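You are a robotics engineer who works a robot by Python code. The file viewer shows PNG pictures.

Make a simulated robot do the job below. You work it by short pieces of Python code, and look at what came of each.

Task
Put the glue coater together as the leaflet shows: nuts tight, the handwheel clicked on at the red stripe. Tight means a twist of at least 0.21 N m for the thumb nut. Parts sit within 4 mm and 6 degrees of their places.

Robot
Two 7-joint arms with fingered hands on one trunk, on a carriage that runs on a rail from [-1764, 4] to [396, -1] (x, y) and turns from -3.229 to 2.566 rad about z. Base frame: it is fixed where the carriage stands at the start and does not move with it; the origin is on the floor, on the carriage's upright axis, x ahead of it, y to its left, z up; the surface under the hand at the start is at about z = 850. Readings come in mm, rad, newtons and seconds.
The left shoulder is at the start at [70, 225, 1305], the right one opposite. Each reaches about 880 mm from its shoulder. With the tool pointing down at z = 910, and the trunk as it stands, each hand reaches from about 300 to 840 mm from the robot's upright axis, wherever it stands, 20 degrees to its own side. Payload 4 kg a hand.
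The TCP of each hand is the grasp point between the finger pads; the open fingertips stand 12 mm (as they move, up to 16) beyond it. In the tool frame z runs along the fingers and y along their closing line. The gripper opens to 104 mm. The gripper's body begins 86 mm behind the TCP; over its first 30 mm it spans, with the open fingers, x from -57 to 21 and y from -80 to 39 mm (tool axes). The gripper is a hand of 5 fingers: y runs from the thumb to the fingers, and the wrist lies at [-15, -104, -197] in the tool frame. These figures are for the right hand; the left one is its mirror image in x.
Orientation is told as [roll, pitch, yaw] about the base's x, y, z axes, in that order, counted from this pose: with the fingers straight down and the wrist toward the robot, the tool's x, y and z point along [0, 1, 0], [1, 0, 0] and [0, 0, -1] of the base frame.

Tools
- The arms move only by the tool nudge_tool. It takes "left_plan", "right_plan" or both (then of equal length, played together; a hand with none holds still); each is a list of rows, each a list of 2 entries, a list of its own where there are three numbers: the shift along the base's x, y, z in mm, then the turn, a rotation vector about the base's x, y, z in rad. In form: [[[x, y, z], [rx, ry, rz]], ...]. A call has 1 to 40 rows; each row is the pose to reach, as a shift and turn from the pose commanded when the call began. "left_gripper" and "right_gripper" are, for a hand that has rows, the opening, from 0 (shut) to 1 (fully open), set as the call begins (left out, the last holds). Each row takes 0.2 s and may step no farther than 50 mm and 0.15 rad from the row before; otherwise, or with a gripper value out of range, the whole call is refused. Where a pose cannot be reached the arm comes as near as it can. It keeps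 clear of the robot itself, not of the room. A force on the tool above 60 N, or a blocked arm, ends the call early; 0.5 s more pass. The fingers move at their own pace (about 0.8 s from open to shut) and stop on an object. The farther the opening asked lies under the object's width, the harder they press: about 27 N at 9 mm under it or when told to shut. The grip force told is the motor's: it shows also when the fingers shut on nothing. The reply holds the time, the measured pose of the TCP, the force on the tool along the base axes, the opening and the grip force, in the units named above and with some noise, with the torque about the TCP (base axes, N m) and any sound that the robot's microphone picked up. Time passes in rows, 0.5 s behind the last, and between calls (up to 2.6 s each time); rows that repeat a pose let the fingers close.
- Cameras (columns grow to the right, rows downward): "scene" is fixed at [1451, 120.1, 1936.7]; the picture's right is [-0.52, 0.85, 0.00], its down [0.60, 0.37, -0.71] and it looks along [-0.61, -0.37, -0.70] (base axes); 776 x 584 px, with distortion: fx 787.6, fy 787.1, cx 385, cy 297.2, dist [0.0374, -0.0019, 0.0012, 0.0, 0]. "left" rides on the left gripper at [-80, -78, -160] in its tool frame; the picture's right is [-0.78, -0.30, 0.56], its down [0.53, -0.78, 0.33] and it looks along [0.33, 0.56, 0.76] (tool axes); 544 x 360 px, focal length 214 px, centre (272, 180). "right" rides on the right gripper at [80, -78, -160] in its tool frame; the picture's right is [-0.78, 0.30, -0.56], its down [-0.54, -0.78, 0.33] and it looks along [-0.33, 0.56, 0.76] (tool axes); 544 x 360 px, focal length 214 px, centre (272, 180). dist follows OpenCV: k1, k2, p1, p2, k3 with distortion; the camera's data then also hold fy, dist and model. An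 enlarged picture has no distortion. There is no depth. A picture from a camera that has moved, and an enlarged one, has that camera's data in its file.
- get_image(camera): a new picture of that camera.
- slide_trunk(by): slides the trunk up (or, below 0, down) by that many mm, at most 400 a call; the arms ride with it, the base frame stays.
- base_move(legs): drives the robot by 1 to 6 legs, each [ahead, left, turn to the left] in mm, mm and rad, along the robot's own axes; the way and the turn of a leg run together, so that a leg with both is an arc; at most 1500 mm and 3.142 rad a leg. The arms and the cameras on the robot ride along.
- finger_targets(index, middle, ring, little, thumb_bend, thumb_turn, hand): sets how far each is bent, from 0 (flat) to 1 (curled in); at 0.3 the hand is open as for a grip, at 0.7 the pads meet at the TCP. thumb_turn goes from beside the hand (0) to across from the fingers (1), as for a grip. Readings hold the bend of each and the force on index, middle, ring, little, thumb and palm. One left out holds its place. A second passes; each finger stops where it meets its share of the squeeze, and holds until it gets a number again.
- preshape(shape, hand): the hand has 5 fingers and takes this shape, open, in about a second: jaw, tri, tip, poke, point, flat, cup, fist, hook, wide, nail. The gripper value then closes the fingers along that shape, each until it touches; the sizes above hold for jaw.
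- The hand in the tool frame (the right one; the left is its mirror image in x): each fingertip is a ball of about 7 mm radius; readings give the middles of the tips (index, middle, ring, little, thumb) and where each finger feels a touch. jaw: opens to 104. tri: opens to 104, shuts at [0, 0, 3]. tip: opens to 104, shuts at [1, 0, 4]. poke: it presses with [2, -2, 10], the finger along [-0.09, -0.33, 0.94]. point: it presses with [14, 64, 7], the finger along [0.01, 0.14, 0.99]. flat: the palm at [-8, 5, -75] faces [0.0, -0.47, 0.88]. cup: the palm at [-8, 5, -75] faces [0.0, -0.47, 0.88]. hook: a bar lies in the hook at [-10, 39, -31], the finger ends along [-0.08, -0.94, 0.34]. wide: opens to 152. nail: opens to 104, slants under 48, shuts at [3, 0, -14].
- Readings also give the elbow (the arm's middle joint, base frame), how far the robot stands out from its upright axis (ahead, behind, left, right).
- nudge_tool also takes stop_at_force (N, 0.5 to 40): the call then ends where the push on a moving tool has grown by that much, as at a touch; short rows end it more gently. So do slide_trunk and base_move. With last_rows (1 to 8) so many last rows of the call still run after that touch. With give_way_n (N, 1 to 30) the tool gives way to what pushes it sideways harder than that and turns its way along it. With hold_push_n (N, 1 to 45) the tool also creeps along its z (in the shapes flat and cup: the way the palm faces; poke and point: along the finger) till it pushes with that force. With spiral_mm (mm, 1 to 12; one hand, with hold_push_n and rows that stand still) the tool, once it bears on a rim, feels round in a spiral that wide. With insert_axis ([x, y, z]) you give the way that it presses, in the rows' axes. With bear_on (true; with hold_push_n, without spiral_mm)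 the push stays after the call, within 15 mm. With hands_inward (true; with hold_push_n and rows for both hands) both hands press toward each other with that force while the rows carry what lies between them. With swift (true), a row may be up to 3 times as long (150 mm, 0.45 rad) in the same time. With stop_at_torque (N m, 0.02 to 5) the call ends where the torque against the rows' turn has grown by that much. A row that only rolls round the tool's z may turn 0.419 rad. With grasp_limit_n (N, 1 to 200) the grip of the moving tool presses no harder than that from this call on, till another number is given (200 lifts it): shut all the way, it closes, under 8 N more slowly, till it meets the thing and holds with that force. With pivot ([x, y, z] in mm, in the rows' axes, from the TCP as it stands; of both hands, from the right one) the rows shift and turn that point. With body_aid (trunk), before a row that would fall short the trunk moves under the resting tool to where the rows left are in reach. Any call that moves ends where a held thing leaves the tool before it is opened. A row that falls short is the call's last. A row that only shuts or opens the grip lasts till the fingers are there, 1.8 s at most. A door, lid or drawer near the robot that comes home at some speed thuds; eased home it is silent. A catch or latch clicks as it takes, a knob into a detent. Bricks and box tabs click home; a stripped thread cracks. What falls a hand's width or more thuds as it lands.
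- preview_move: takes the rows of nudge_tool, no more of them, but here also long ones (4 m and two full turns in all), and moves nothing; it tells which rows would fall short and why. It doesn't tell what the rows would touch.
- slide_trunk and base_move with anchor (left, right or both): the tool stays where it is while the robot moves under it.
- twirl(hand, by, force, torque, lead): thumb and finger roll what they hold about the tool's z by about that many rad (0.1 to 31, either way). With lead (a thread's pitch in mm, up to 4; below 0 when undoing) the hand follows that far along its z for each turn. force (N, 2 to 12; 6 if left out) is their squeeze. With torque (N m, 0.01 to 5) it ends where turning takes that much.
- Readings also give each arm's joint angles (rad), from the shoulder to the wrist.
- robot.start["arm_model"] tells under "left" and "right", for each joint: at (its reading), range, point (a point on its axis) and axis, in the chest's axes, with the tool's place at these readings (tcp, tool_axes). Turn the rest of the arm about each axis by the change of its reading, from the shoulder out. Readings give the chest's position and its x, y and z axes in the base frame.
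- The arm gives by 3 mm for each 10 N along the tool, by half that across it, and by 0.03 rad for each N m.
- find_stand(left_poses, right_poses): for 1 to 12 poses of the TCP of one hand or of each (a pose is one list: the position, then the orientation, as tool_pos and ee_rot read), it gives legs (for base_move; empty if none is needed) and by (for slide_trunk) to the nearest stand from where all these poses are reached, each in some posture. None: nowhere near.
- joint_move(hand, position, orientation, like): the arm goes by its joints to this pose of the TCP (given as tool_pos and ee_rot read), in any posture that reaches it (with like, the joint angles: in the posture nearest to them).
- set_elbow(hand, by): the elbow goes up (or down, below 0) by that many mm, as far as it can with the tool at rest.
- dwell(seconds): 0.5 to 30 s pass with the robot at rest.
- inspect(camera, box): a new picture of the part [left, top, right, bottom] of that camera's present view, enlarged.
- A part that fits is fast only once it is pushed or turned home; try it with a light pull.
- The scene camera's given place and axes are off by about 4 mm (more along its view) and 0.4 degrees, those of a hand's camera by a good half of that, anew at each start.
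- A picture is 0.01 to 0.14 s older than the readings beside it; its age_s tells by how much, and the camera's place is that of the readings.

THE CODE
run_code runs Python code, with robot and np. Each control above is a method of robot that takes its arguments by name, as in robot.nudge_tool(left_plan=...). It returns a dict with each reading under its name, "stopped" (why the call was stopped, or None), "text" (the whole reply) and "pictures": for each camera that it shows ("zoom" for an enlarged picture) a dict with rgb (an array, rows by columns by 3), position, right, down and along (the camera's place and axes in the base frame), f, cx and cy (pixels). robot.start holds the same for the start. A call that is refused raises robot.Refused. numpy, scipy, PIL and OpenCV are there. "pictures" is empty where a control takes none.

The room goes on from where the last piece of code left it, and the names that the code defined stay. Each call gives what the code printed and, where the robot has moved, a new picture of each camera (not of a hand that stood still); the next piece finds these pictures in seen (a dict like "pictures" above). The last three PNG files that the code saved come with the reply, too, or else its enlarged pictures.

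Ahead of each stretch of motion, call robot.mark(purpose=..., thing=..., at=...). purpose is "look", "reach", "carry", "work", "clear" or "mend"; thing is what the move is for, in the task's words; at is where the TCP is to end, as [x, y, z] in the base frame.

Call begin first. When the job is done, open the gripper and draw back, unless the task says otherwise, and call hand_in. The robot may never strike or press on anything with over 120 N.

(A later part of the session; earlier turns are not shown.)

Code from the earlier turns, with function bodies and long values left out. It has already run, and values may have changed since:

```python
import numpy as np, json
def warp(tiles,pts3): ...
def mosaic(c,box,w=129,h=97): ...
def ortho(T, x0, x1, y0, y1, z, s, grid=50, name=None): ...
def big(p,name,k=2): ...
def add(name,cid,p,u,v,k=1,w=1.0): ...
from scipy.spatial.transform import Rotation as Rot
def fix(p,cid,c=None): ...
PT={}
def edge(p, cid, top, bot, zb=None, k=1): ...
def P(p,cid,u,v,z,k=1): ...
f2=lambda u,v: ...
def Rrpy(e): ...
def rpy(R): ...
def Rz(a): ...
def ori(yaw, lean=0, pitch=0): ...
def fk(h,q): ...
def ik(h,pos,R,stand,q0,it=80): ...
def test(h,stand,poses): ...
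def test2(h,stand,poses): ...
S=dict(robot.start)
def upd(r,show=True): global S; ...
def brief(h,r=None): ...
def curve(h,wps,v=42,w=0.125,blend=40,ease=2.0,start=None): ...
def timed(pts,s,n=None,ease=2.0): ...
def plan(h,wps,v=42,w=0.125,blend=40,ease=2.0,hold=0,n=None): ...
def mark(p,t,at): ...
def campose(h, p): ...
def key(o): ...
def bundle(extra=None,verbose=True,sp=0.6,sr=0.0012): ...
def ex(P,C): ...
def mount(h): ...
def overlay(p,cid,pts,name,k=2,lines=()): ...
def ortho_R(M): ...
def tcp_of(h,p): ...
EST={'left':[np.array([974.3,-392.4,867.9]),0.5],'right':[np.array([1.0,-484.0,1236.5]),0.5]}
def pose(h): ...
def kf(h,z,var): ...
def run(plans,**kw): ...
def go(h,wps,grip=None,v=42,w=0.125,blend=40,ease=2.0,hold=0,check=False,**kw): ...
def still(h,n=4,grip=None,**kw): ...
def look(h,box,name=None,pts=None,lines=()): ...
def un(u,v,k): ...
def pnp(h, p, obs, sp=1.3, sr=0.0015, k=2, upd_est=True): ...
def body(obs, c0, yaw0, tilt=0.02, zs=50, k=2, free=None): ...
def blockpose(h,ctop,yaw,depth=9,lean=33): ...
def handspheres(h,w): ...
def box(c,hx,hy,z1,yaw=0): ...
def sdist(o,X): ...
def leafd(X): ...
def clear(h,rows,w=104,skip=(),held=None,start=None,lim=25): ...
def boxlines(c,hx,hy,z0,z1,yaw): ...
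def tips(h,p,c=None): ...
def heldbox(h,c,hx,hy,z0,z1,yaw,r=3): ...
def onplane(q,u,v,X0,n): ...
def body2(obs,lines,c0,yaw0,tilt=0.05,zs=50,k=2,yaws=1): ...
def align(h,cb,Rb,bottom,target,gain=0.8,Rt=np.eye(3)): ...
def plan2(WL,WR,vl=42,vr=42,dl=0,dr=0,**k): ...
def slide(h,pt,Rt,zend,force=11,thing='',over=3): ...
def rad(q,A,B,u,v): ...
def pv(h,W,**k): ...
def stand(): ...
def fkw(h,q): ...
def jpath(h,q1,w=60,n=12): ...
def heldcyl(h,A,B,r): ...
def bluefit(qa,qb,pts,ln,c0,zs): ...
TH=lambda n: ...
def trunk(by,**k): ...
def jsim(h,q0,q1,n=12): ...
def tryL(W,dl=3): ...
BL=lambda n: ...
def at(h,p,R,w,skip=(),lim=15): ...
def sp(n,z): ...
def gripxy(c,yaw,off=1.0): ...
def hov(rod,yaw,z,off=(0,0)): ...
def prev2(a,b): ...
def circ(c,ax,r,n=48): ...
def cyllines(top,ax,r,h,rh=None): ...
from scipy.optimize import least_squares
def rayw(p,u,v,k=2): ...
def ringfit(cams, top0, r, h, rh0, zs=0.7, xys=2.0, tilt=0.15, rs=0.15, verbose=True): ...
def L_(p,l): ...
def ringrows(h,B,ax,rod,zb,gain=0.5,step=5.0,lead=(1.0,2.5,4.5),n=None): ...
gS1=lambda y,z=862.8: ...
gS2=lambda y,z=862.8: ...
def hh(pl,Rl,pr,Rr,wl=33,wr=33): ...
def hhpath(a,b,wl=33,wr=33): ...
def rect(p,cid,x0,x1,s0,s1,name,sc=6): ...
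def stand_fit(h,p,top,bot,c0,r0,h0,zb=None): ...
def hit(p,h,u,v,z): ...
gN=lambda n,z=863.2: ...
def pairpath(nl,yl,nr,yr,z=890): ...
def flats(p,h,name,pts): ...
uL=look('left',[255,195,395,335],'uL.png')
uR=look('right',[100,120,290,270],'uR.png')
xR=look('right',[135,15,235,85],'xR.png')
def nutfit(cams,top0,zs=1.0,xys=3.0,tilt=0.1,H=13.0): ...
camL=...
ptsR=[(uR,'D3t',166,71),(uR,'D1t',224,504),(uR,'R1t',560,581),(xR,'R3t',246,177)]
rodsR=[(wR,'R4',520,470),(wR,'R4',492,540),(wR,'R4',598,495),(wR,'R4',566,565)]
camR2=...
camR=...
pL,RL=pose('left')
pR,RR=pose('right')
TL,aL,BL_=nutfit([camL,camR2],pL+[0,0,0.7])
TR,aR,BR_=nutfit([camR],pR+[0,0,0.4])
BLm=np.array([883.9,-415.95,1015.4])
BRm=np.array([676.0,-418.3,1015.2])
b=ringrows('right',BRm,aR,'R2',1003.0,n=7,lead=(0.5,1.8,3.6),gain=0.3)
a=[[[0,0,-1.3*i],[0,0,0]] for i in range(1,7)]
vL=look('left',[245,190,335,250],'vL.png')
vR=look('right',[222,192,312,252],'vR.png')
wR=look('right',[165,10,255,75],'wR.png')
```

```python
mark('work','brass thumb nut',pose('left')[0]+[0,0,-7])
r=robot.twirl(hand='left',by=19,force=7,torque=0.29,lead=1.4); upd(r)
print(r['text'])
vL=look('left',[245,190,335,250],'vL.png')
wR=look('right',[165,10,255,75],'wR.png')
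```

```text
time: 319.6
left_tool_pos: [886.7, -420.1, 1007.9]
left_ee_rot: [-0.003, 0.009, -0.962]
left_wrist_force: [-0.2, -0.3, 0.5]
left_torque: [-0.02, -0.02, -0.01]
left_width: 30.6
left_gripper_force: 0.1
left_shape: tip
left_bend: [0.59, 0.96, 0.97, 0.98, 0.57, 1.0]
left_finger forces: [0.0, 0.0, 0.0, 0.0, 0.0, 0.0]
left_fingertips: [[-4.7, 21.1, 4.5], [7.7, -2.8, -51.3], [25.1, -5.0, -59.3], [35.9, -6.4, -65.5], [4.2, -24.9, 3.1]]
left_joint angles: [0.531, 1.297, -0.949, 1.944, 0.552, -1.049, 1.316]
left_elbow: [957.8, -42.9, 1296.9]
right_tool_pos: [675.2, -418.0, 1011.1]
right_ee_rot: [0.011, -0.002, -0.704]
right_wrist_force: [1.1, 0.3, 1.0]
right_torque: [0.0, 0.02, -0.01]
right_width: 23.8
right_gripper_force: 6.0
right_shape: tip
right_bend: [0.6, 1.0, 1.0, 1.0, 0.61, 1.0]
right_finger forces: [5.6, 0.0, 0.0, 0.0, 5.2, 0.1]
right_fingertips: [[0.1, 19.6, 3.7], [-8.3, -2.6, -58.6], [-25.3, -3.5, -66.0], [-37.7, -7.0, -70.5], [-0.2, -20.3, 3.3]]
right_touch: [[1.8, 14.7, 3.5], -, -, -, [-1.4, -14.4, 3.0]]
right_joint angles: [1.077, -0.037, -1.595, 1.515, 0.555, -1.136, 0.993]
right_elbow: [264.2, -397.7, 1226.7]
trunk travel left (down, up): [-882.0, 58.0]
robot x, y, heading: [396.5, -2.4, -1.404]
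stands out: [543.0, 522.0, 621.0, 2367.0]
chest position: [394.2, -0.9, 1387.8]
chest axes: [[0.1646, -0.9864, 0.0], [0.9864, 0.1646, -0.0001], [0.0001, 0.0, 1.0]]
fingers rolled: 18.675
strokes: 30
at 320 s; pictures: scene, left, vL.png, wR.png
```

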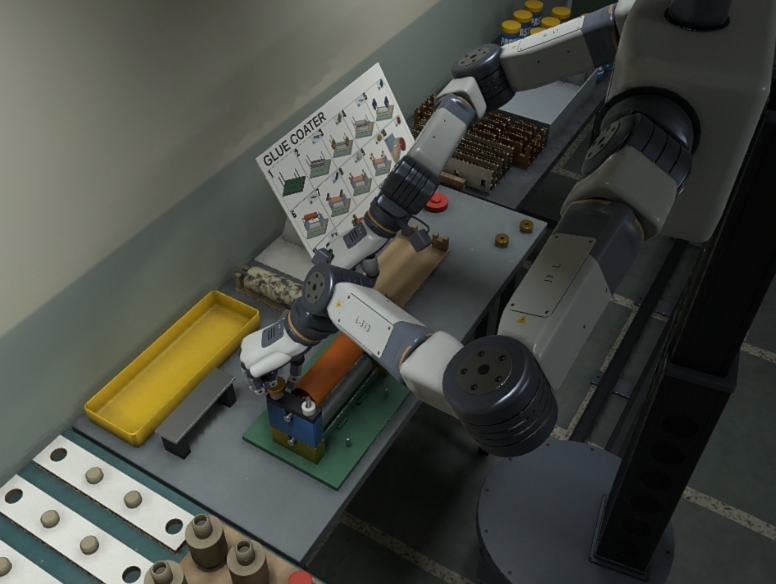

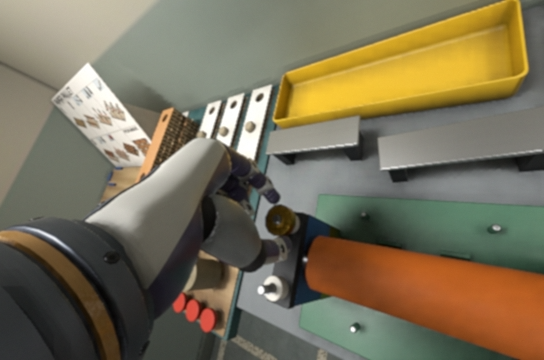

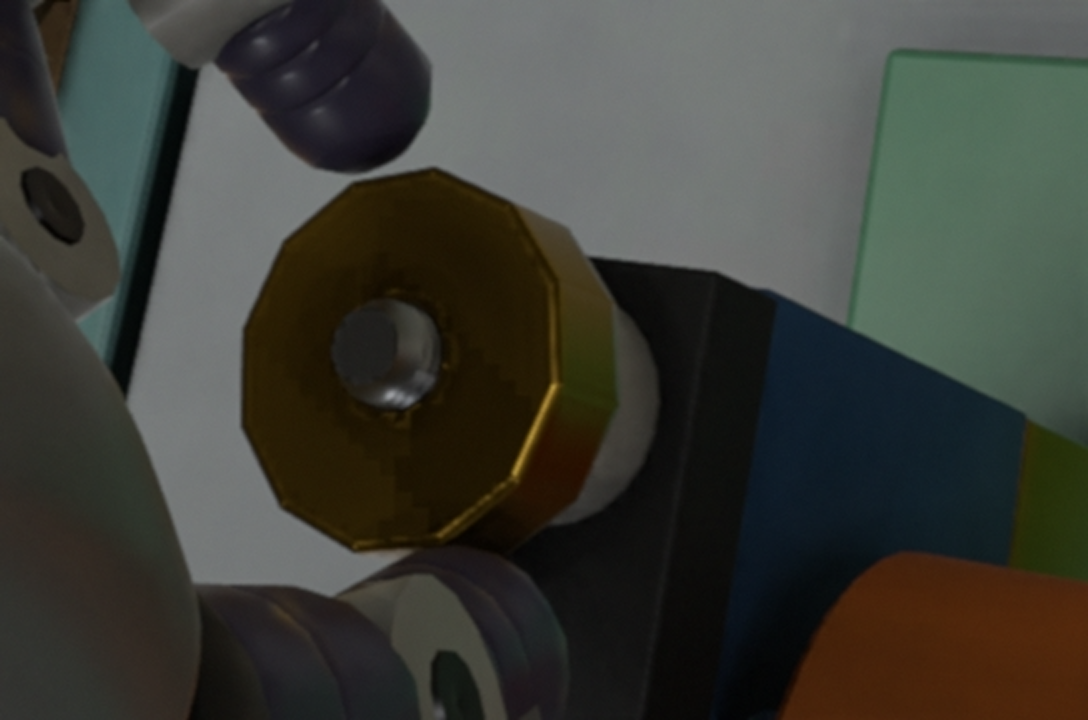

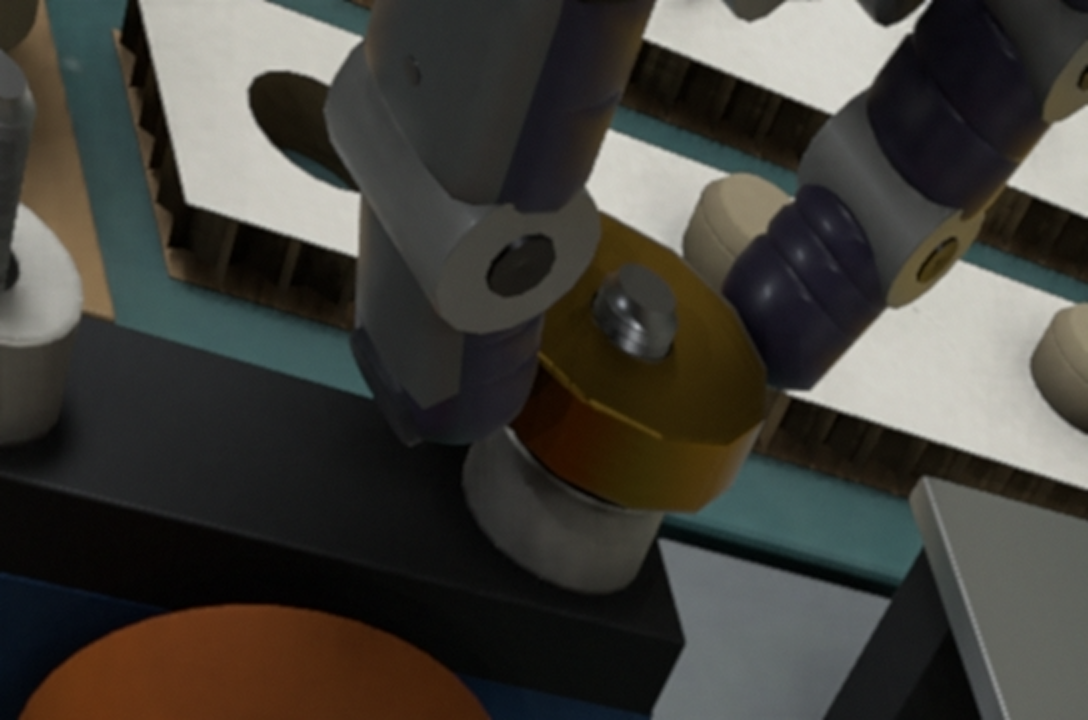

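```python
def nutz(h,p,rod,tip,top,z0=1006):
    # height of the nut's top, the nut being coaxial with the rod whose tip is seen at 'tip'
    q=fix(p,h); X=np.array(PT[rod+'t']); o,e=rayw(q,*tip); w=X-o; d=w-(w@e)*e
    def res(x):
        out=[]
        for u,v in top:
            o,e=rayw(q,u,v); o=o+d; Y=o+e*(x[0]-0.3-o[2])/e[2]; out.append(np.linalg.norm(Y[:2]-X[:2])-x[1])
        return out
    s=least_squares(res,[z0,15]); print('nut top',np.round(s.x,2),'below tip',round(X[2]-s.x[0],2),'res',np.round(abs(s.fun).max(),2)); return s.x[0]
nutz('left',vL,'R4',(365,345),[(436,167),(520,207),(560,285),(561,385),(518,484),(441,544),(355,552),(280,507),(242,425),(244,330),(283,241),(353,181)])
print(pose('left')[0])
```

```text
nut top [1005.79   14.85] below tip 4.03 res 0.14
[ 886.201 -419.109 1009.975]
at 320 s; pictures: none, as the robot has not moved
```

```python
print(EST['left'])
def tw(h,by,lead,force=7,torque=0.29):
    mark('work','brass thumb nut',np.array(S[h+'_tool_pos'])+[0,0,-lead*by/6.283])
    r=robot.twirl(hand=h,by=by,force=force,torque=torque,lead=lead); upd(r)
    keep=[l for l in r['text'].split('\n') if (l.startswith(h+'_') and any(k in l for k in ['tool_pos','ee_rot','force','torque','width','fingertips','joint'])) or not l.startswith(('left_','right_','trunk','robot x','stands','chest'))]
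    print('\n'.join(keep)); print('stopped:',r['stopped']); return r
r=tw('left',19,2.1)
vL=look('left',[245,190,335,250],'vL.png')
wR=look('right',[165,10,255,75],'wR.png')
```

```text
[array([ 886.201, -419.109, 1009.975]), np.float64(1.0880829005503299)]
time: 381.8
left_tool_pos: [879.5, -417.2, 1018.3]
left_ee_rot: [0.012, -0.021, 0.253]
left_wrist_force: [0.7, 0.0, 0.9]
left_mean force: [0.48, 0.44, 0.98]
left_torque: [-0.02, -0.01, 0.01]
left_width: 7.9
left_gripper_force: 9.8
left_finger forces: [0.0, 0.0, 0.0, 0.0, 0.0, 0.0]
left_fingertips: [[-0.1, 10.2, 2.9], [8.6, -4.0, -51.0], [24.6, -5.8, -59.7], [35.3, -7.8, -65.6], [-1.9, -1.4, 1.1]]
left_joint angles: [0.651, 0.878, -0.841, 1.737, 0.503, -2.032, 2.159]
fingers rolled: 5.411
strokes: 10
stopped: the grip shut on nothing
stopped: the grip shut on nothing
at 382 s; pictures: scene, left, vL.png, wR.png
```

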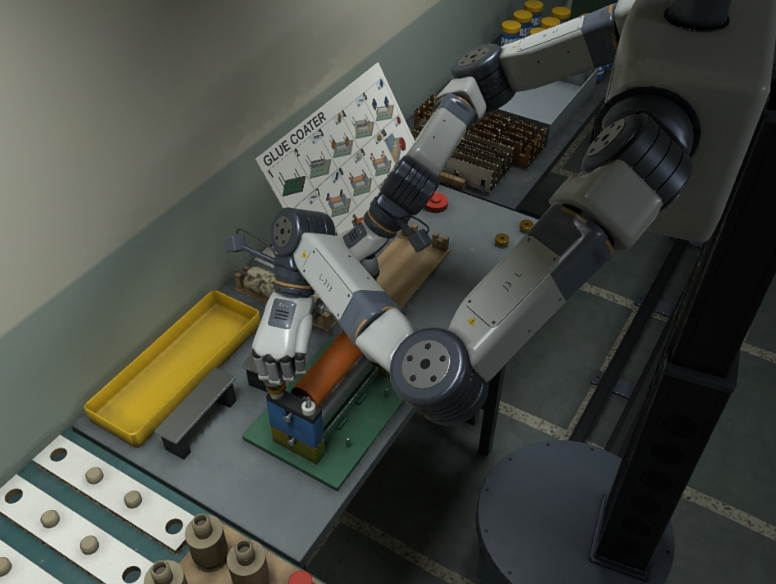

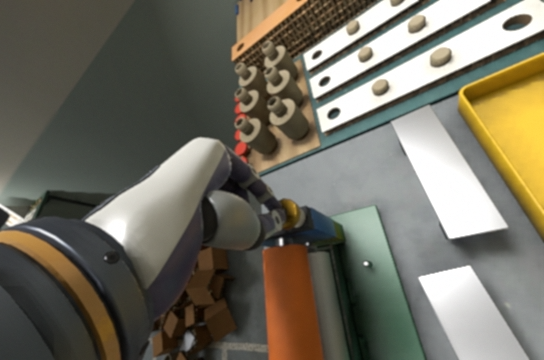

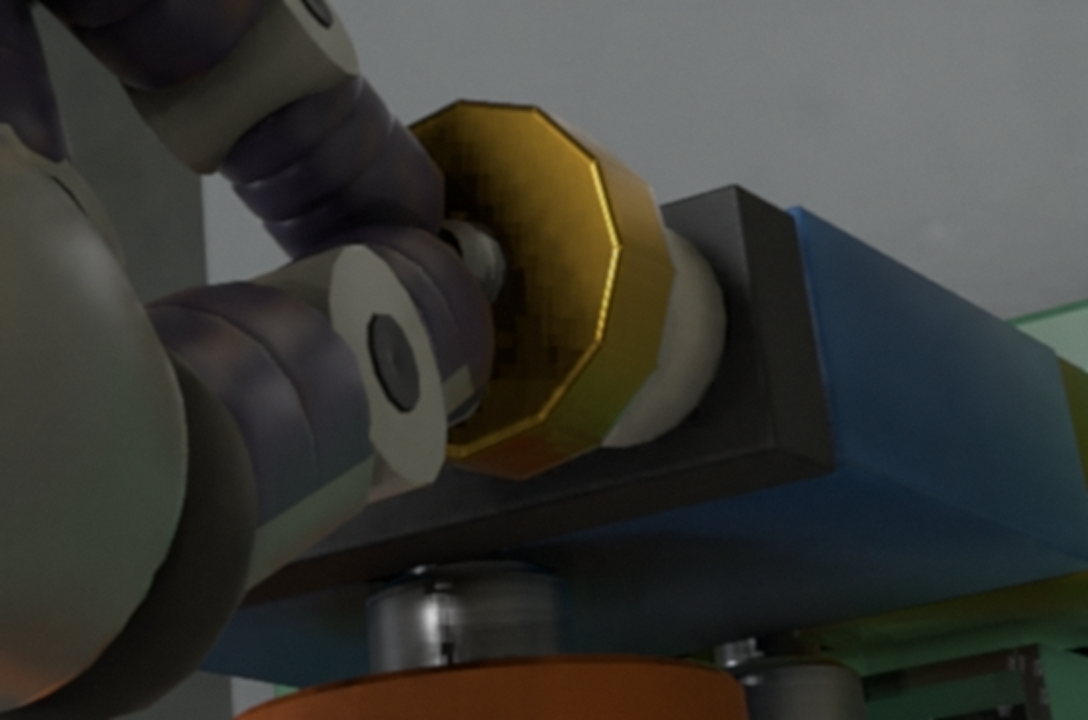

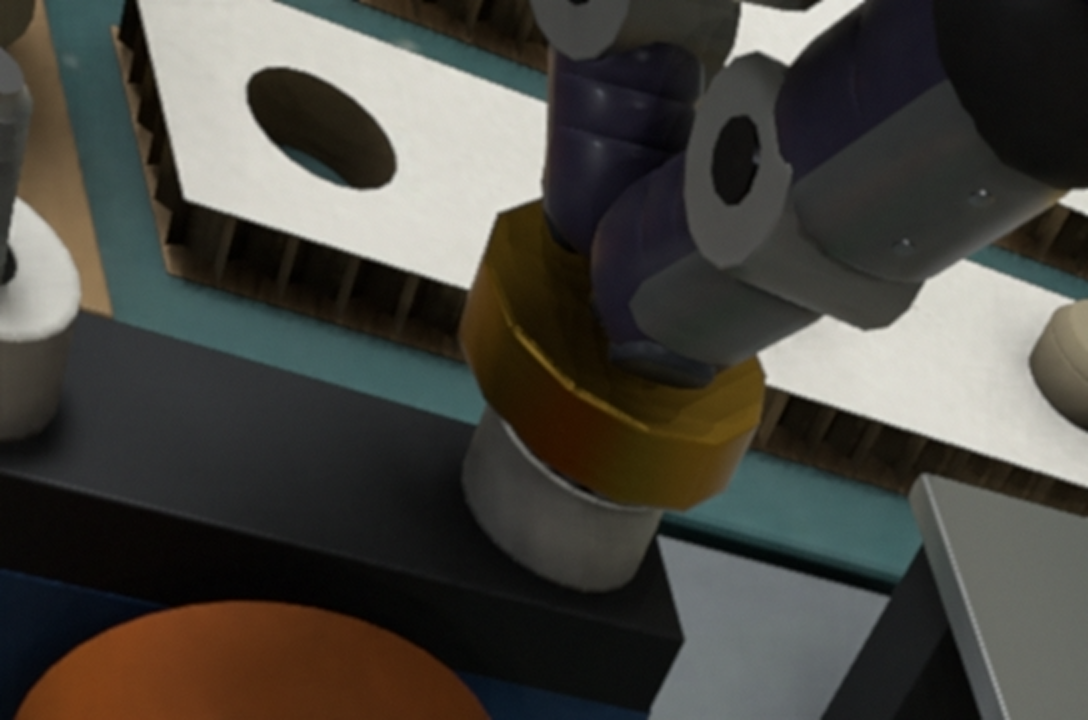

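```python
def reset(h,var=1.0):
    EST[h][0]=np.array(S[h+'_tool_pos'],float); EST[h][1]=np.float64(var)
reset('left'); print(pose('left'))
print(r['text'])
uL=look('left',[255,180,395,300],'uL.png')
sc=look('scene',[245,355,335,425],'sc.png')
rr=robot.inspect(camera='right',box=[135,15,235,85]); print(rr['text']); print([k for k in rr])
print([ (j['range']) for j in robot.start['arm_model']['left']['joints']] if 'joints' in robot.start['arm_model']['left'] else robot.start['arm_model']['left'])
```

```text
(array([ 879.5, -417.2, 1018.3]), array([[-0.251,  0.968,  0.017],
       [ 0.968,  0.25 ,  0.017],
       [ 0.012,  0.021, -1.   ]]))
time: 381.8
left_tool_pos: [879.5, -417.2, 1018.3]
left_ee_rot: [0.012, -0.021, 0.253]
left_wrist_force: [0.7, 0.0, 0.9]
left_mean force: [0.48, 0.44, 0.98]
left_torque: [-0.02, -0.01, 0.01]
left_width: 7.9
left_gripper_force: 9.8
left_shape: tip
left_bend: [0.69, 0.96, 0.97, 0.99, 0.72, 1.0]
left_finger forces: [0.0, 0.0, 0.0, 0.0, 0.0, 0.0]
left_fingertips: [[-0.1, 10.2, 2.9], [8.6, -4.0, -51.0], [24.6, -5.8, -59.7], [35.3, -7.8, -65.6], [-1.9, -1.4, 1.1]]
left_joint angles: [0.651, 0.878, -0.841, 1.737, 0.503, -2.032, 2.159]
left_elbow: [902.4, -140.1, 1211.9]
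right_tool_pos: [675.2, -418.1, 1010.9]
right_ee_rot: [0.011, -0.003, -0.704]
right_wrist_force: [1.2, -1.4, -0.5]
right_mean force: [1.9, -0.77, 0.25]
right_torque: [0.01, -0.04, 0.01]
right_width: 26.1
right_gripper_force: 6.6
right_shape: tip
right_bend: [0.61, 1.0, 1.0, 1.0, 0.6, 1.0]
right_finger forces: [6.2, 0.1, 0.1, 0.0, 4.5, 0.0]
right_fingertips: [[0.1, 19.6, 3.7], [-7.9, -1.9, -57.5], [-24.7, -4.6, -65.5], [-37.1, -5.5, -69.7], [-0.2, -20.3, 3.3]]
right_touch: [[1.1, 14.0, 3.7], -, -, -, [-0.4, -14.1, 3.3]]
right_joint angles: [1.077, -0.037, -1.595, 1.515, 0.555, -1.136, 0.993]
right_elbow: [263.5, -392.5, 1224.7]
trunk travel left (down, up): [-882.0, 58.0]
robot x, y, heading: [396.5, -2.4, -1.404]
stands out: [539.0, 522.0, 558.0, 2367.0]
chest position: [394.5, -1.0, 1387.8]
chest axes: [[0.1646, -0.9864, -0.0001], [0.9864, 0.1646, -0.0003], [0.0003, -0.0001, 1.0]]
fingers rolled: 5.411
strokes: 10
stopped: the grip shut on nothing
5.14 times; it has an f, cx and cy of its own
['stopped', 'text', '5.14 times; it has an f, cx and cy of its own', 'pictures']
{'at': [1.65265, 0.25185, -1.38597, 1.82753, 1.04702, -1.72683, 1.48388], 'range': [[-1.15192, 2.96706], [-0.40143, 2.56563], [-2.56563, 2.56563], [0.03491, 2.51327], [-2.86234, 2.86234], [-2.00713, 2.00713], [-3.00197, 3.00197]], 'point': [[70.0, 155.0, 0.0], [70.0, 225.0, 0.0], [168.4, 250.4, 8.1], [402.7, 290.7, 31.0], [420.1, 189.9, 51.6], [415.1, -24.2, 90.0], [448.1, -24.2, 46.1]], 'axis': [[0.0, -1.0, 0.0], [-0.0817, 0.0, 0.9967], [-0.9652, -0.2493, -0.0792], [0.126, -0.178, -0.9759], [0.0234, 0.984, -0.1764], [-0.7957, -0.0885, -0.5991], [-0.6015, -0.0004, 0.7989]], 'slides': [False, False, False, False, False, False, False], 'tcp': [519.4, -39.2, -107.3], 'tool_axes': [[-0.0016, 1.0, -0.0007],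 [1.0, 0.0016, -0.0004], [-0.0004, -0.0007, -1.0]]}
at 382 s; pictures: uL.png, sc.png
```

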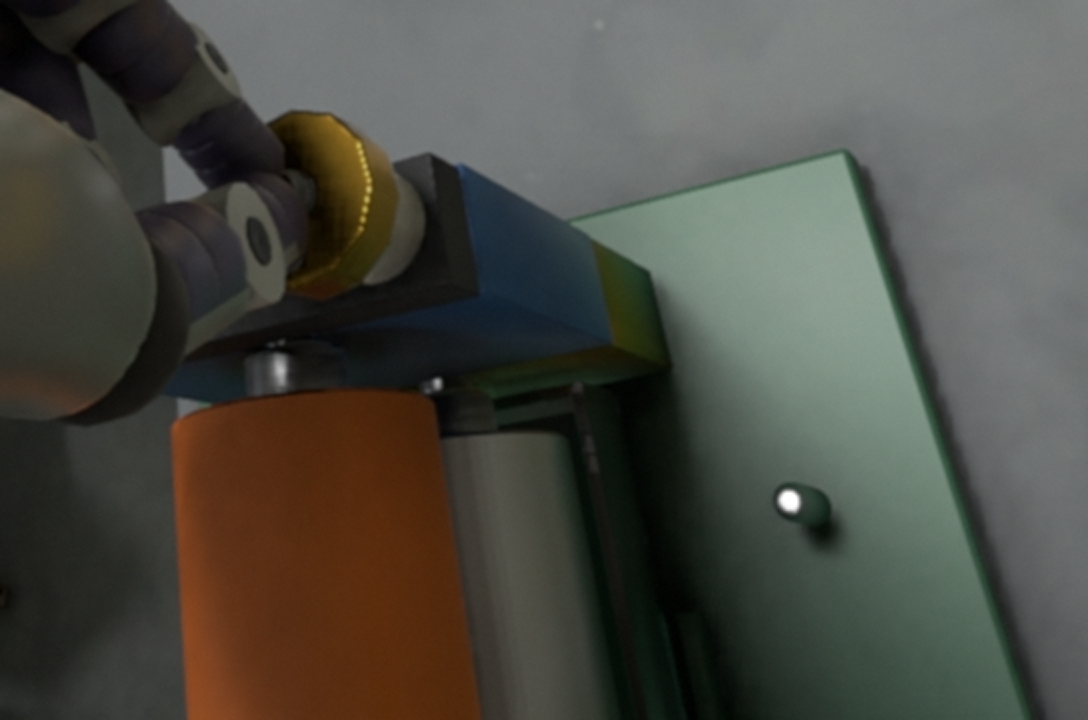

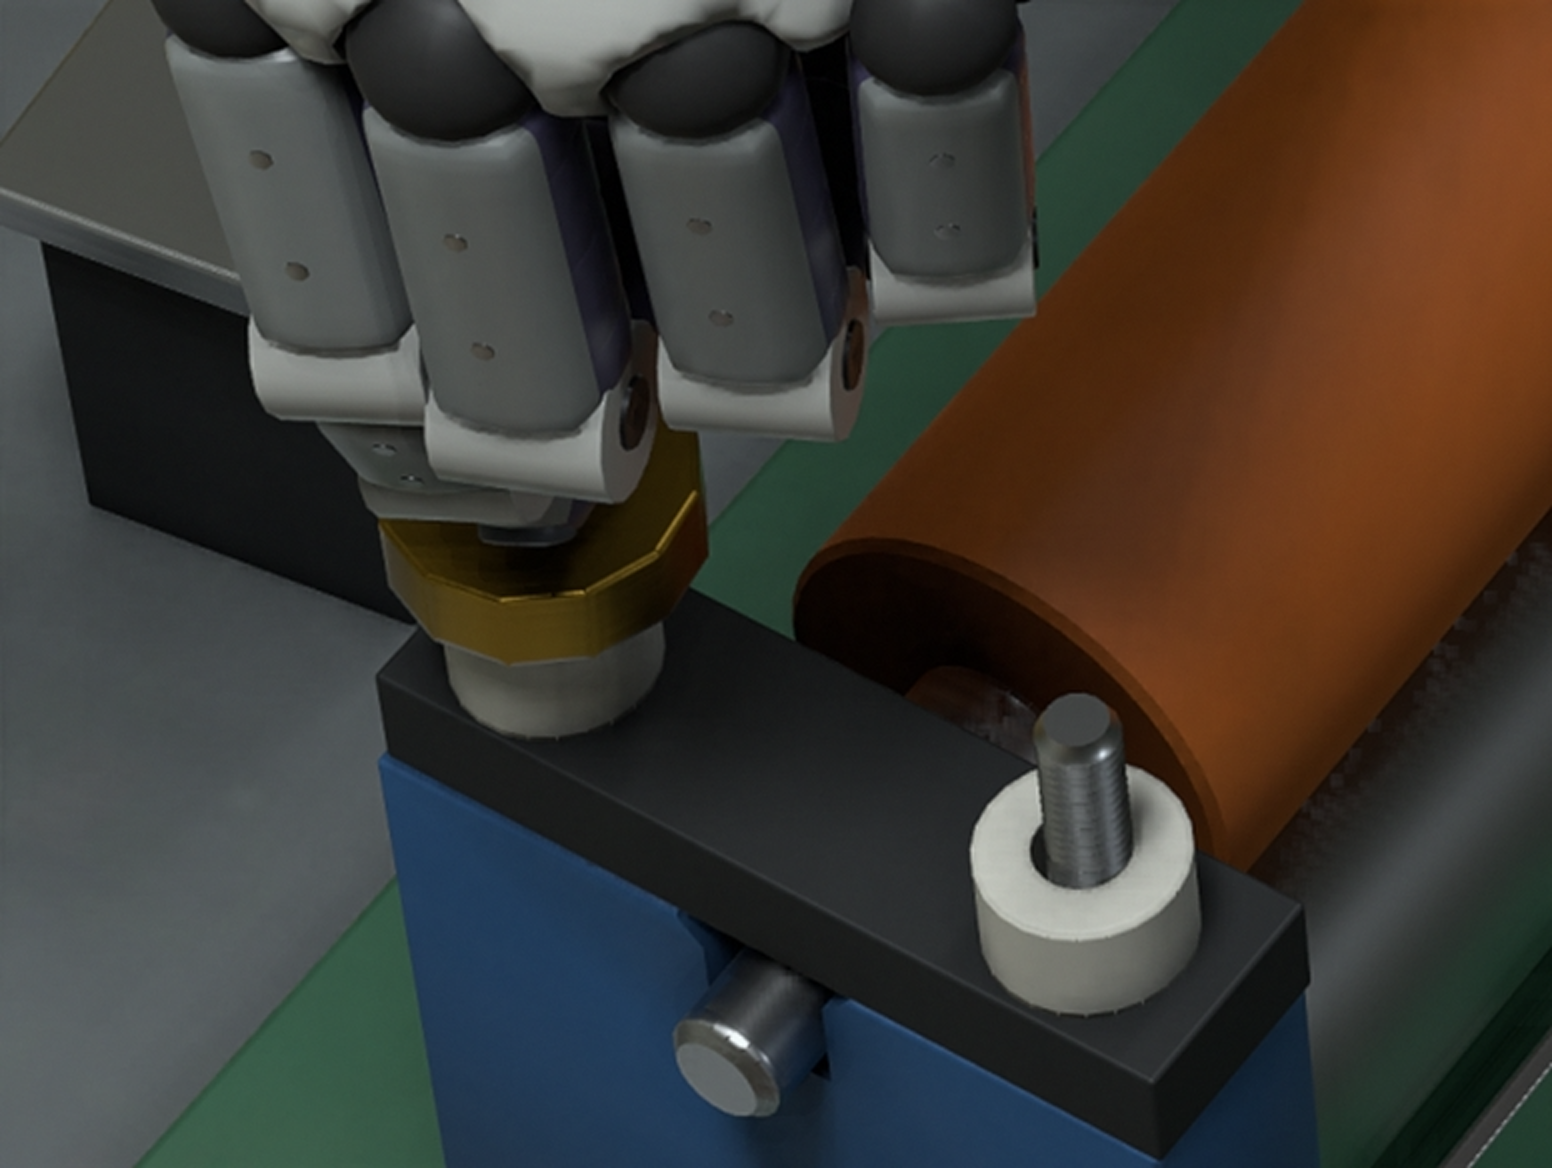

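```python
q=fix(sc,'scene'); X=np.array(PT['R3t']); o,e=rayw(q,1079,722); w=X-o; d=w-(w@e)*e; print(d)
def zfit(pts,rod,r,z0):
    X=np.array(PT[rod+'t'])
    def res(x):
        out=[]
        for u,v in pts:
            o,e=rayw(q,u,v); o=o+d; Y=o+e*(x[0]-o[2])/e[2]; out.append(np.linalg.norm(Y[:2]-X[:2]-x[1:3])-r)
        return out+[x[1]/3,x[2]/3]
    s=least_squares(res,[z0,0,0]); print(rod,np.round(s.x,2),np.round(abs(s.fun).max(),2))
zfit([(971,855),(990,905),(1040,934),(1085,940),(1140,925),(1182,888),(1193,845),(1175,795),(1000,790)],'R3',10,990)
zfit([(990,970),(1030,1003),(1090,1013),(1145,1000),(1190,960)],'R3',10,980)
zfit([(379,520),(420,575),(497,603),(585,597),(660,557),(700,493)],'R4',15,1005)
zfit([(388,585),(432,638),(508,665),(593,657),(668,618),(710,555)],'R4',15,996)
zfit([(462,705),(500,730),(555,738),(610,722),(652,685)],'R4',10,980)
```

```text
[-0.064  0.023  0.027]
R3 [991.73   0.66  -0.64] 0.39
R3 [980.66   0.59  -0.68] 0.23
R4 [1005.81   -0.03   -0.  ] 0.14
R4 [997.13   0.05  -0.01] 0.1
R4 [980.64   0.66  -0.68] 0.23
at 382 s; pictures: none, as the robot has not moved
```

```python
print(robot.preview_move(left_plan=[[[0,0,0],[0,0,0]]])['text'])
print(robot.preview_move(left_plan=[[[0,0,0],[0,0,-0.3]],[[0,0,0],[0,0,-0.6]],[[0,0,0],[0,0,-0.9]]])['text'])
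p,R=pose('left'); print(np.round(p+np.array(S['left_fingertips'])@R.T,0))
print(np.round(p+np.array(S['left_fingertips'])@(Rot.from_rotvec([0,0,-0.9]).as_matrix()@R).T,0))
```

```text
every row is in reach
left fingertips at the last pose, as now bent (base frame): [[889.0, -415.0, 1015.0], [872.0, -411.0, 1069.0], [866.0, -395.0, 1077.0], [861.0, -385.0, 1084.0], [878.0, -418.0, 1017.0]]
every row is in reach
left fingertips at the last pose, as now bent (base frame): [[886.0, -423.0, 1015.0], [879.0, -408.0, 1069.0], [888.0, -393.0, 1077.0], [893.0, -383.0, 1084.0], [877.0, -417.0, 1017.0]]
[[ 889. -415. 1016.]
 [ 873. -411. 1069.]
 [ 867. -396. 1078.]
 [ 862. -386. 1084.]
 [ 879. -419. 1017.]]
[[ 888. -423. 1016.]
 [ 880. -408. 1069.]
 [ 888. -394. 1078.]
 [ 893. -384. 1084.]
 [ 877. -418. 1017.]]
at 382 s; pictures: scene
```

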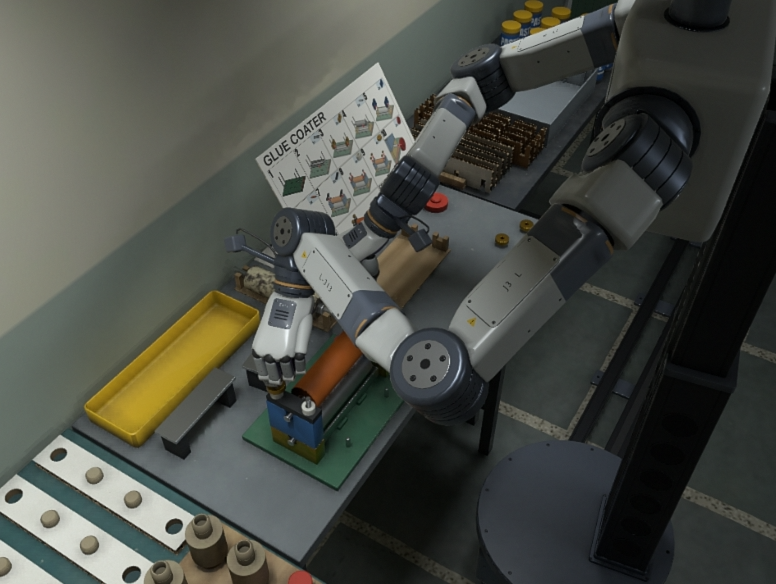

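```python
def phase(q,pts,rod,z,d=np.zeros(3)):
    X=np.array(PT[rod+'t']); Y=[]
    for u,v in pts:
        o,e=rayw(q,u,v); o=o+d; Y.append(o+e*(z-o[2])/e[2])
    Y=np.array(Y); a_=np.arctan2(*(Y[:,:2]-X[:2])[:,[1,0]].T); m=np.degrees(np.angle(np.exp(12j*a_).mean())/12)
    return (m+15)%30
ph=phase(q,[(379,520),(420,575),(497,603),(585,597),(660,557),(700,493)],'R4',1005.6); print(ph)
y0=ph-60 if ph-60>-45 else ph-30; print(y0)
pL,RL=pose('left'); g=np.r_[PT['R4t'][:2],1004.8]
W=[(g+[0,0,15],ori(y0+12),6),(g,ori(y0))]
a=plan('left',W,v=6,w=0.14,ease=1.5); print(len(a)); print(np.round(np.array(a).reshape(-1,6),2))
print(robot.preview_move(left_plan=a+[[a[-1][0],list(map(float,(Rot.from_rotvec([0,0,-0.14*i])*Rot.from_rotvec(a[-1][1])).as_rotvec()))] for i in range(1,8)])['text'])
```

```text
7.134462224125597
-22.8655377758744
7
[[  0.5   -0.03   0.15  -0.     0.    -0.04]
 [  2.    -0.11   0.6   -0.01   0.01  -0.18]
 [  3.5   -0.19   1.04  -0.01   0.01  -0.31]
 [  4.7   -0.26  -0.48  -0.01   0.02  -0.44]
 [  5.01  -0.27  -5.91  -0.01   0.02  -0.55]
 [  5.01  -0.27 -11.6   -0.01   0.02  -0.63]
 [  5.01  -0.27 -13.5   -0.01   0.02  -0.65]]
every row is in reach
left fingertips at the last pose, as now bent (base frame): [[885.0, -427.0, 1002.0], [891.0, -411.0, 1056.0], [907.0, -406.0, 1064.0], [918.0, -402.0, 1070.0], [883.0, -416.0, 1004.0]]
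at 382 s; pictures: scene
```

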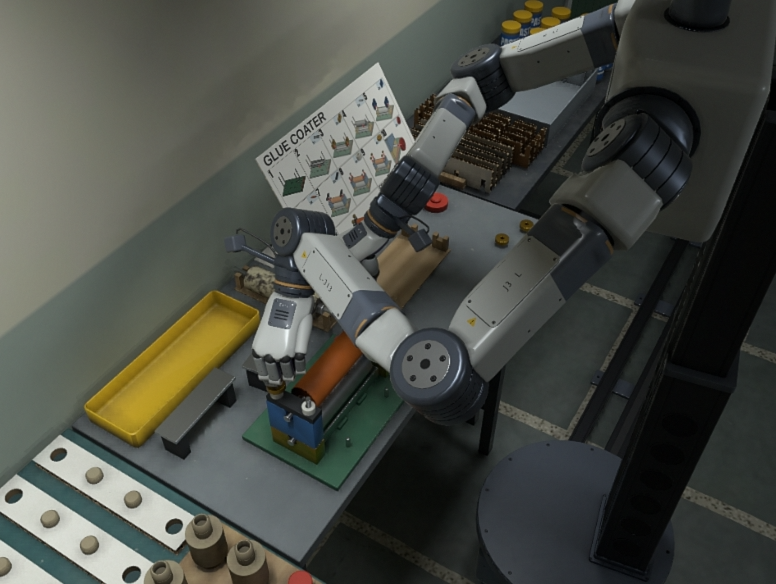

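```python
mark('mend','brass thumb nut',g)
r=run({'left':(a,0.40)},stop_at_force=6)
print(S['left_joint angles'],S['left_fingertips'])
vL=look('left',[235,180,335,260],'vL.png')
wR=look('right',[165,10,255,75],'wR.png')
```

```text
t=383.8 left pos [ 884.2 -416.3 1005.6] rpy° [  0.1  -0.1 -22.9] F [-0.3, -0.4, 0.4] T [-0.01, 0.03, 0.02] w 42.8 grip 0.2 ff [0.0, 0.1, 0.0, 0.0, 0.0, 0.0] stopped: None
   >> ["left joints allow a turn about the tool's z of: [1.222, -1.396]"]
   est [ 884.3 -416.7 1005.3]
[0.548, 1.107, -0.899, 1.92, 0.456, -1.55, 1.749] [[0.4, 28.1, 3.5], [9.1, -4.8, -46.8], [25.1, -7.3, -56.7], [35.7, -8.9, -62.0], [0.5, -28.8, 2.9]]
at 384 s; pictures: scene, left, vL.png, wR.png
```

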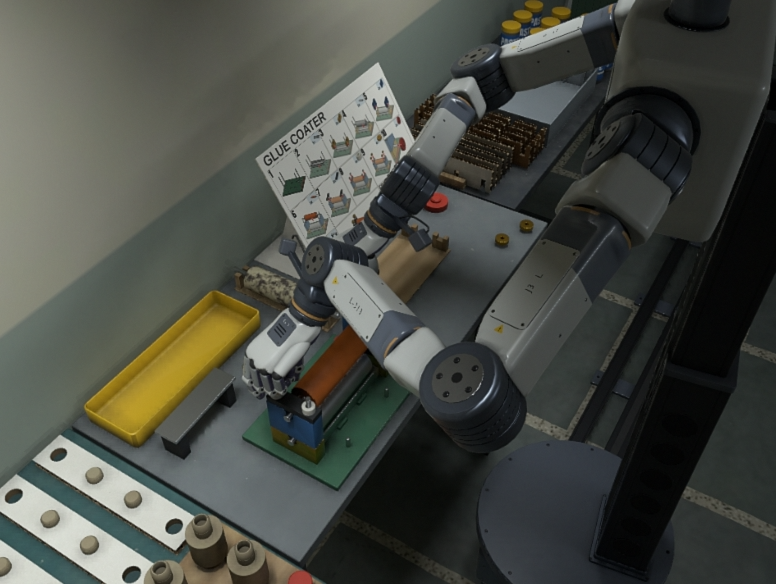

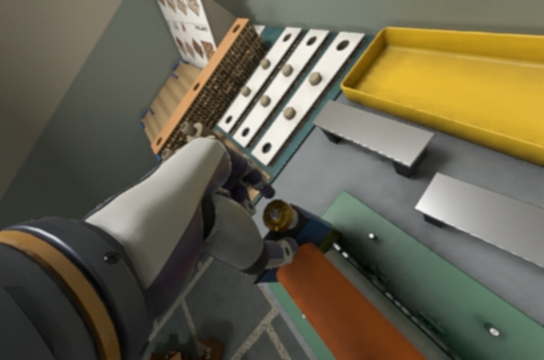

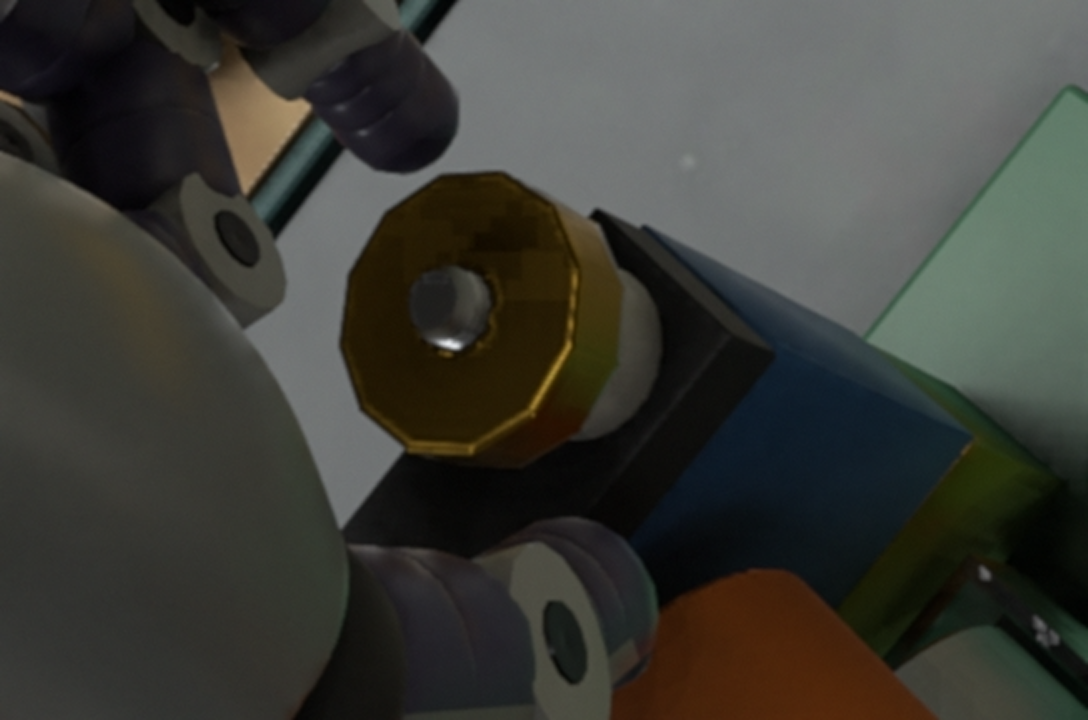

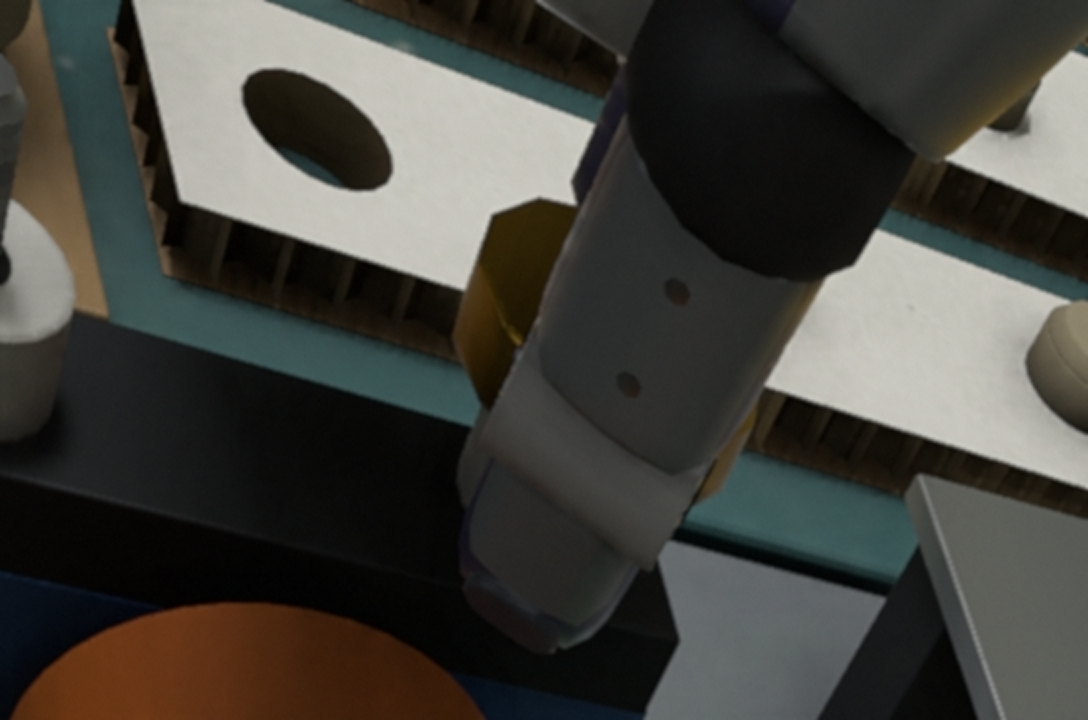

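```python
def nut_in_tool(h,p,top,pts=(),rod=None):
    t,Rr=tcp_of(h,p); q=fix(p,h)
    def res(x):
        out=[]
        for u,v in top:
            o,e=rayw(q,u,v); Y=o+e*(x[2]-0.3-o[2])/e[2]; out.append((np.linalg.norm(Y[:2]-x[:2])-14.9)/0.1)
        return out+[(x[2]-1005.8)/1.0]
    s=least_squares(res,np.r_[t[:2],1005.8]); T=s.x
    ph=None
    Y=np.array([hit(p,h,u,v,T[2]-0.3) for u,v in top]); a_=np.arctan2(*(Y[:,:2]-T[:2])[:,[1,0]].T); m=np.degrees(np.angle(np.exp(12j*a_).mean())/12)
    print('nut',np.round(T,2),'tcp',np.round(t,2),'in tool',np.round((T-t)@Rr,2),'world',np.round(T-t,2),'flats',round((m+15)%30,1),'res',np.round(abs(s.fun).max(),1)); return T-t
rel=nut_in_tool('left',vL,[(442,175),(503,171),(554,203),(578,268),(573,345),(534,416),(472,455),(407,451),(360,408),(340,343),(349,273),(386,211)])
```

```text
nut [ 884.9  -418.04 1005.7 ] tcp [ 883.68 -417.03 1005.39] in tool [-0.45  1.52 -0.3 ] world [ 1.23 -1.01  0.3 ] flats 8.2 res 2.6
at 384 s; pictures: none, as the robot has not moved
```

```python
z=[[[0.8,-0.8,-1.3],[0,0,0]]]*5
mark('work','brass thumb nut',pose('left')[0]+z[0][0])
r=run({'left':(z,0.0)},grasp_limit_n=22)
print(S['left_fingertips'],S['left_finger forces'],S.get('left_touch'))
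vL=look('left',[235,180,335,260],'vL.png')
```

```text
t=385.3 left pos [ 884.  -417.3 1002.6] rpy° [  0.1  -0.1 -22.9] F [-0.5, -0.2, 1.1] T [-0.04, -0.02, -0.06] w 24.1 grip 22.0 ff [18.9, 0.0, 0.0, 0.0, 20.0, 0.1] stopped: None
   >> ["left joints allow a turn about the tool's z of: [1.222, -1.571]"]
   est [ 884.7 -417.4 1003.4]
[[-0.4, 19.1, 2.8], [9.2, -4.4, -51.4], [22.9, -6.6, -58.6], [35.7, -7.7, -64.8], [0.0, -17.9, 3.5]] [18.9, 0.0, 0.0, 0.0, 20.0, 0.1] [[0.0, 14.9, 2.8], None, None, None, [-0.2, -12.8, 2.4]]
at 385 s; pictures: scene, left, vL.png
```

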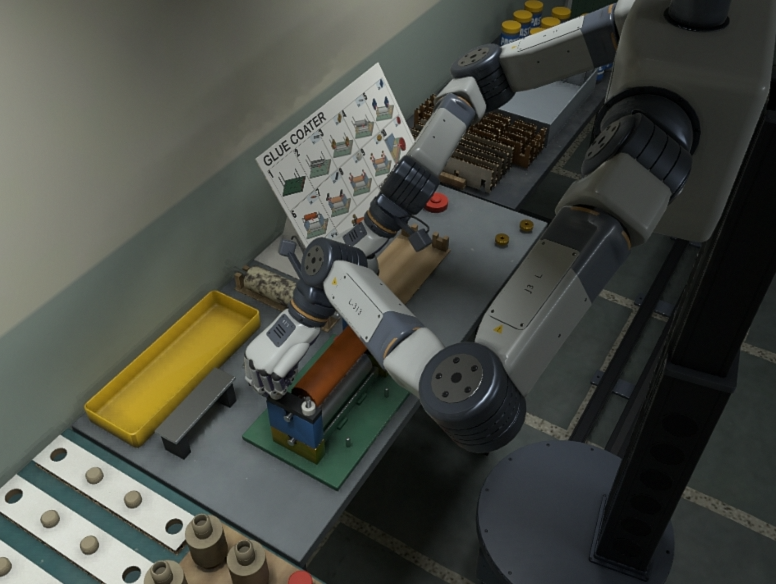

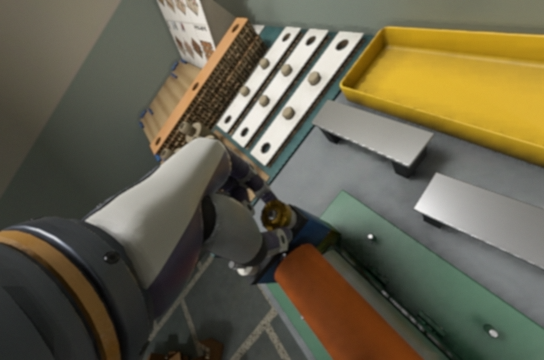

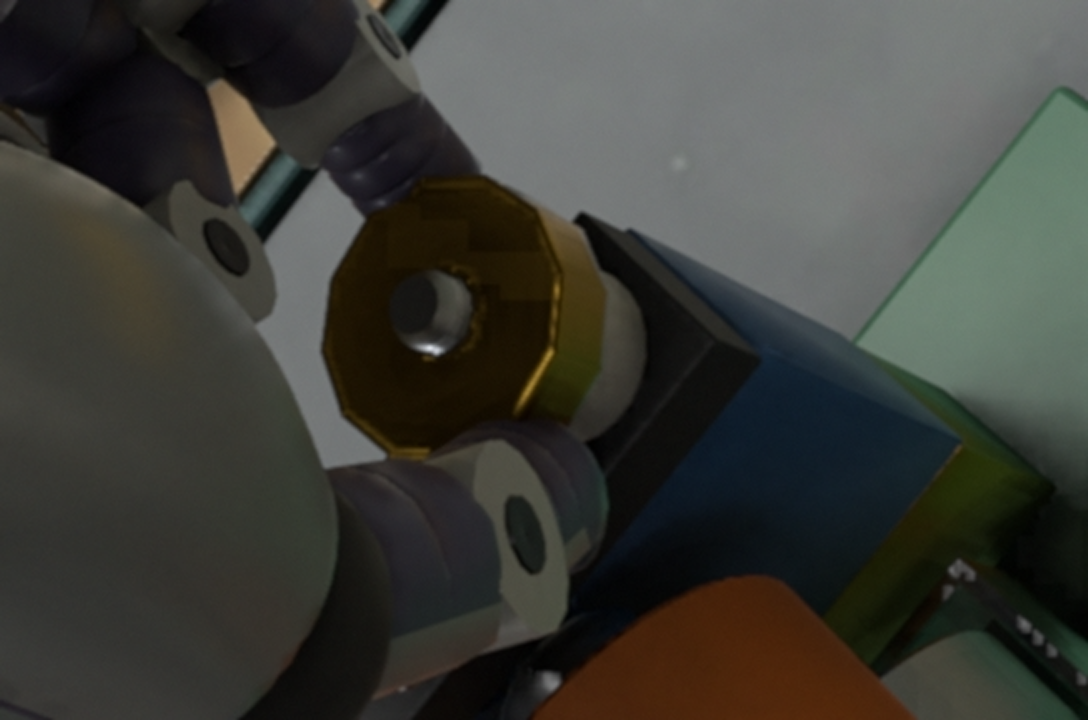

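```python
def tight(h,tq=0.30,step=0.06,n=17,**k):
    rows=[[[0,0,0],[0,0,-step*i]] for i in range(1,n+1)]
    mark('work','brass thumb nut',pose(h)[0])
    r=run({h:(rows,None)},stop_at_torque=tq,**k)
    print(S[h+'_fingertips'][0],S[h+'_fingertips'][4],S.get(h+'_touch'),S[h+'_joint angles']); return r
r=tight('left')
print([l for l in r['text'].split('\n') if not l.startswith(('left_','right_'))])
vL=look('left',[235,180,335,260],'vL.png')
```

```text
t=391.7 left pos [ 874.1 -424.5 1004.5] rpy° [ -0.8  -0.3 -81.9] F [-15.5, -11.5, 0.5] T [-0.03, 0.06, -0.07] w 11.1 grip 21.8 ff [20.8, 0.0, 0.0, 0.1, 10.8, 0.1] stopped: None
   >> ["left joints allow a turn about the tool's z of: [0.175, -2.443]"]
   est [ 874.2 -424.4 1004.5]
[-1.9, 7.2, 1.4] [-7.1, 3.9, -3.9] [[0.2, 3.0, 1.9], None, None, None, [-2.5, 0.0, 2.0]] [0.545, 1.374, -1.007, 1.887, 0.787, -0.66, 0.789]
['time: 391.7', "left joints allow a turn about the tool's z of: [0.175, -2.443]", 'trunk travel left (down, up): [-882.0, 58.0]', 'robot x, y, heading: [396.5, -2.4, -1.404]', 'stands out: [539.0, 521.0, 622.0, 2367.0]', 'chest position: [393.1, -2.2, 1386.4]', 'chest axes: [[0.1643, -0.9864, -0.0017], [0.9864, 0.1643, 0.0021], [-0.0018, -0.0021, 1.0]]']
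at 392 s; pictures: scene, left, vL.png
```

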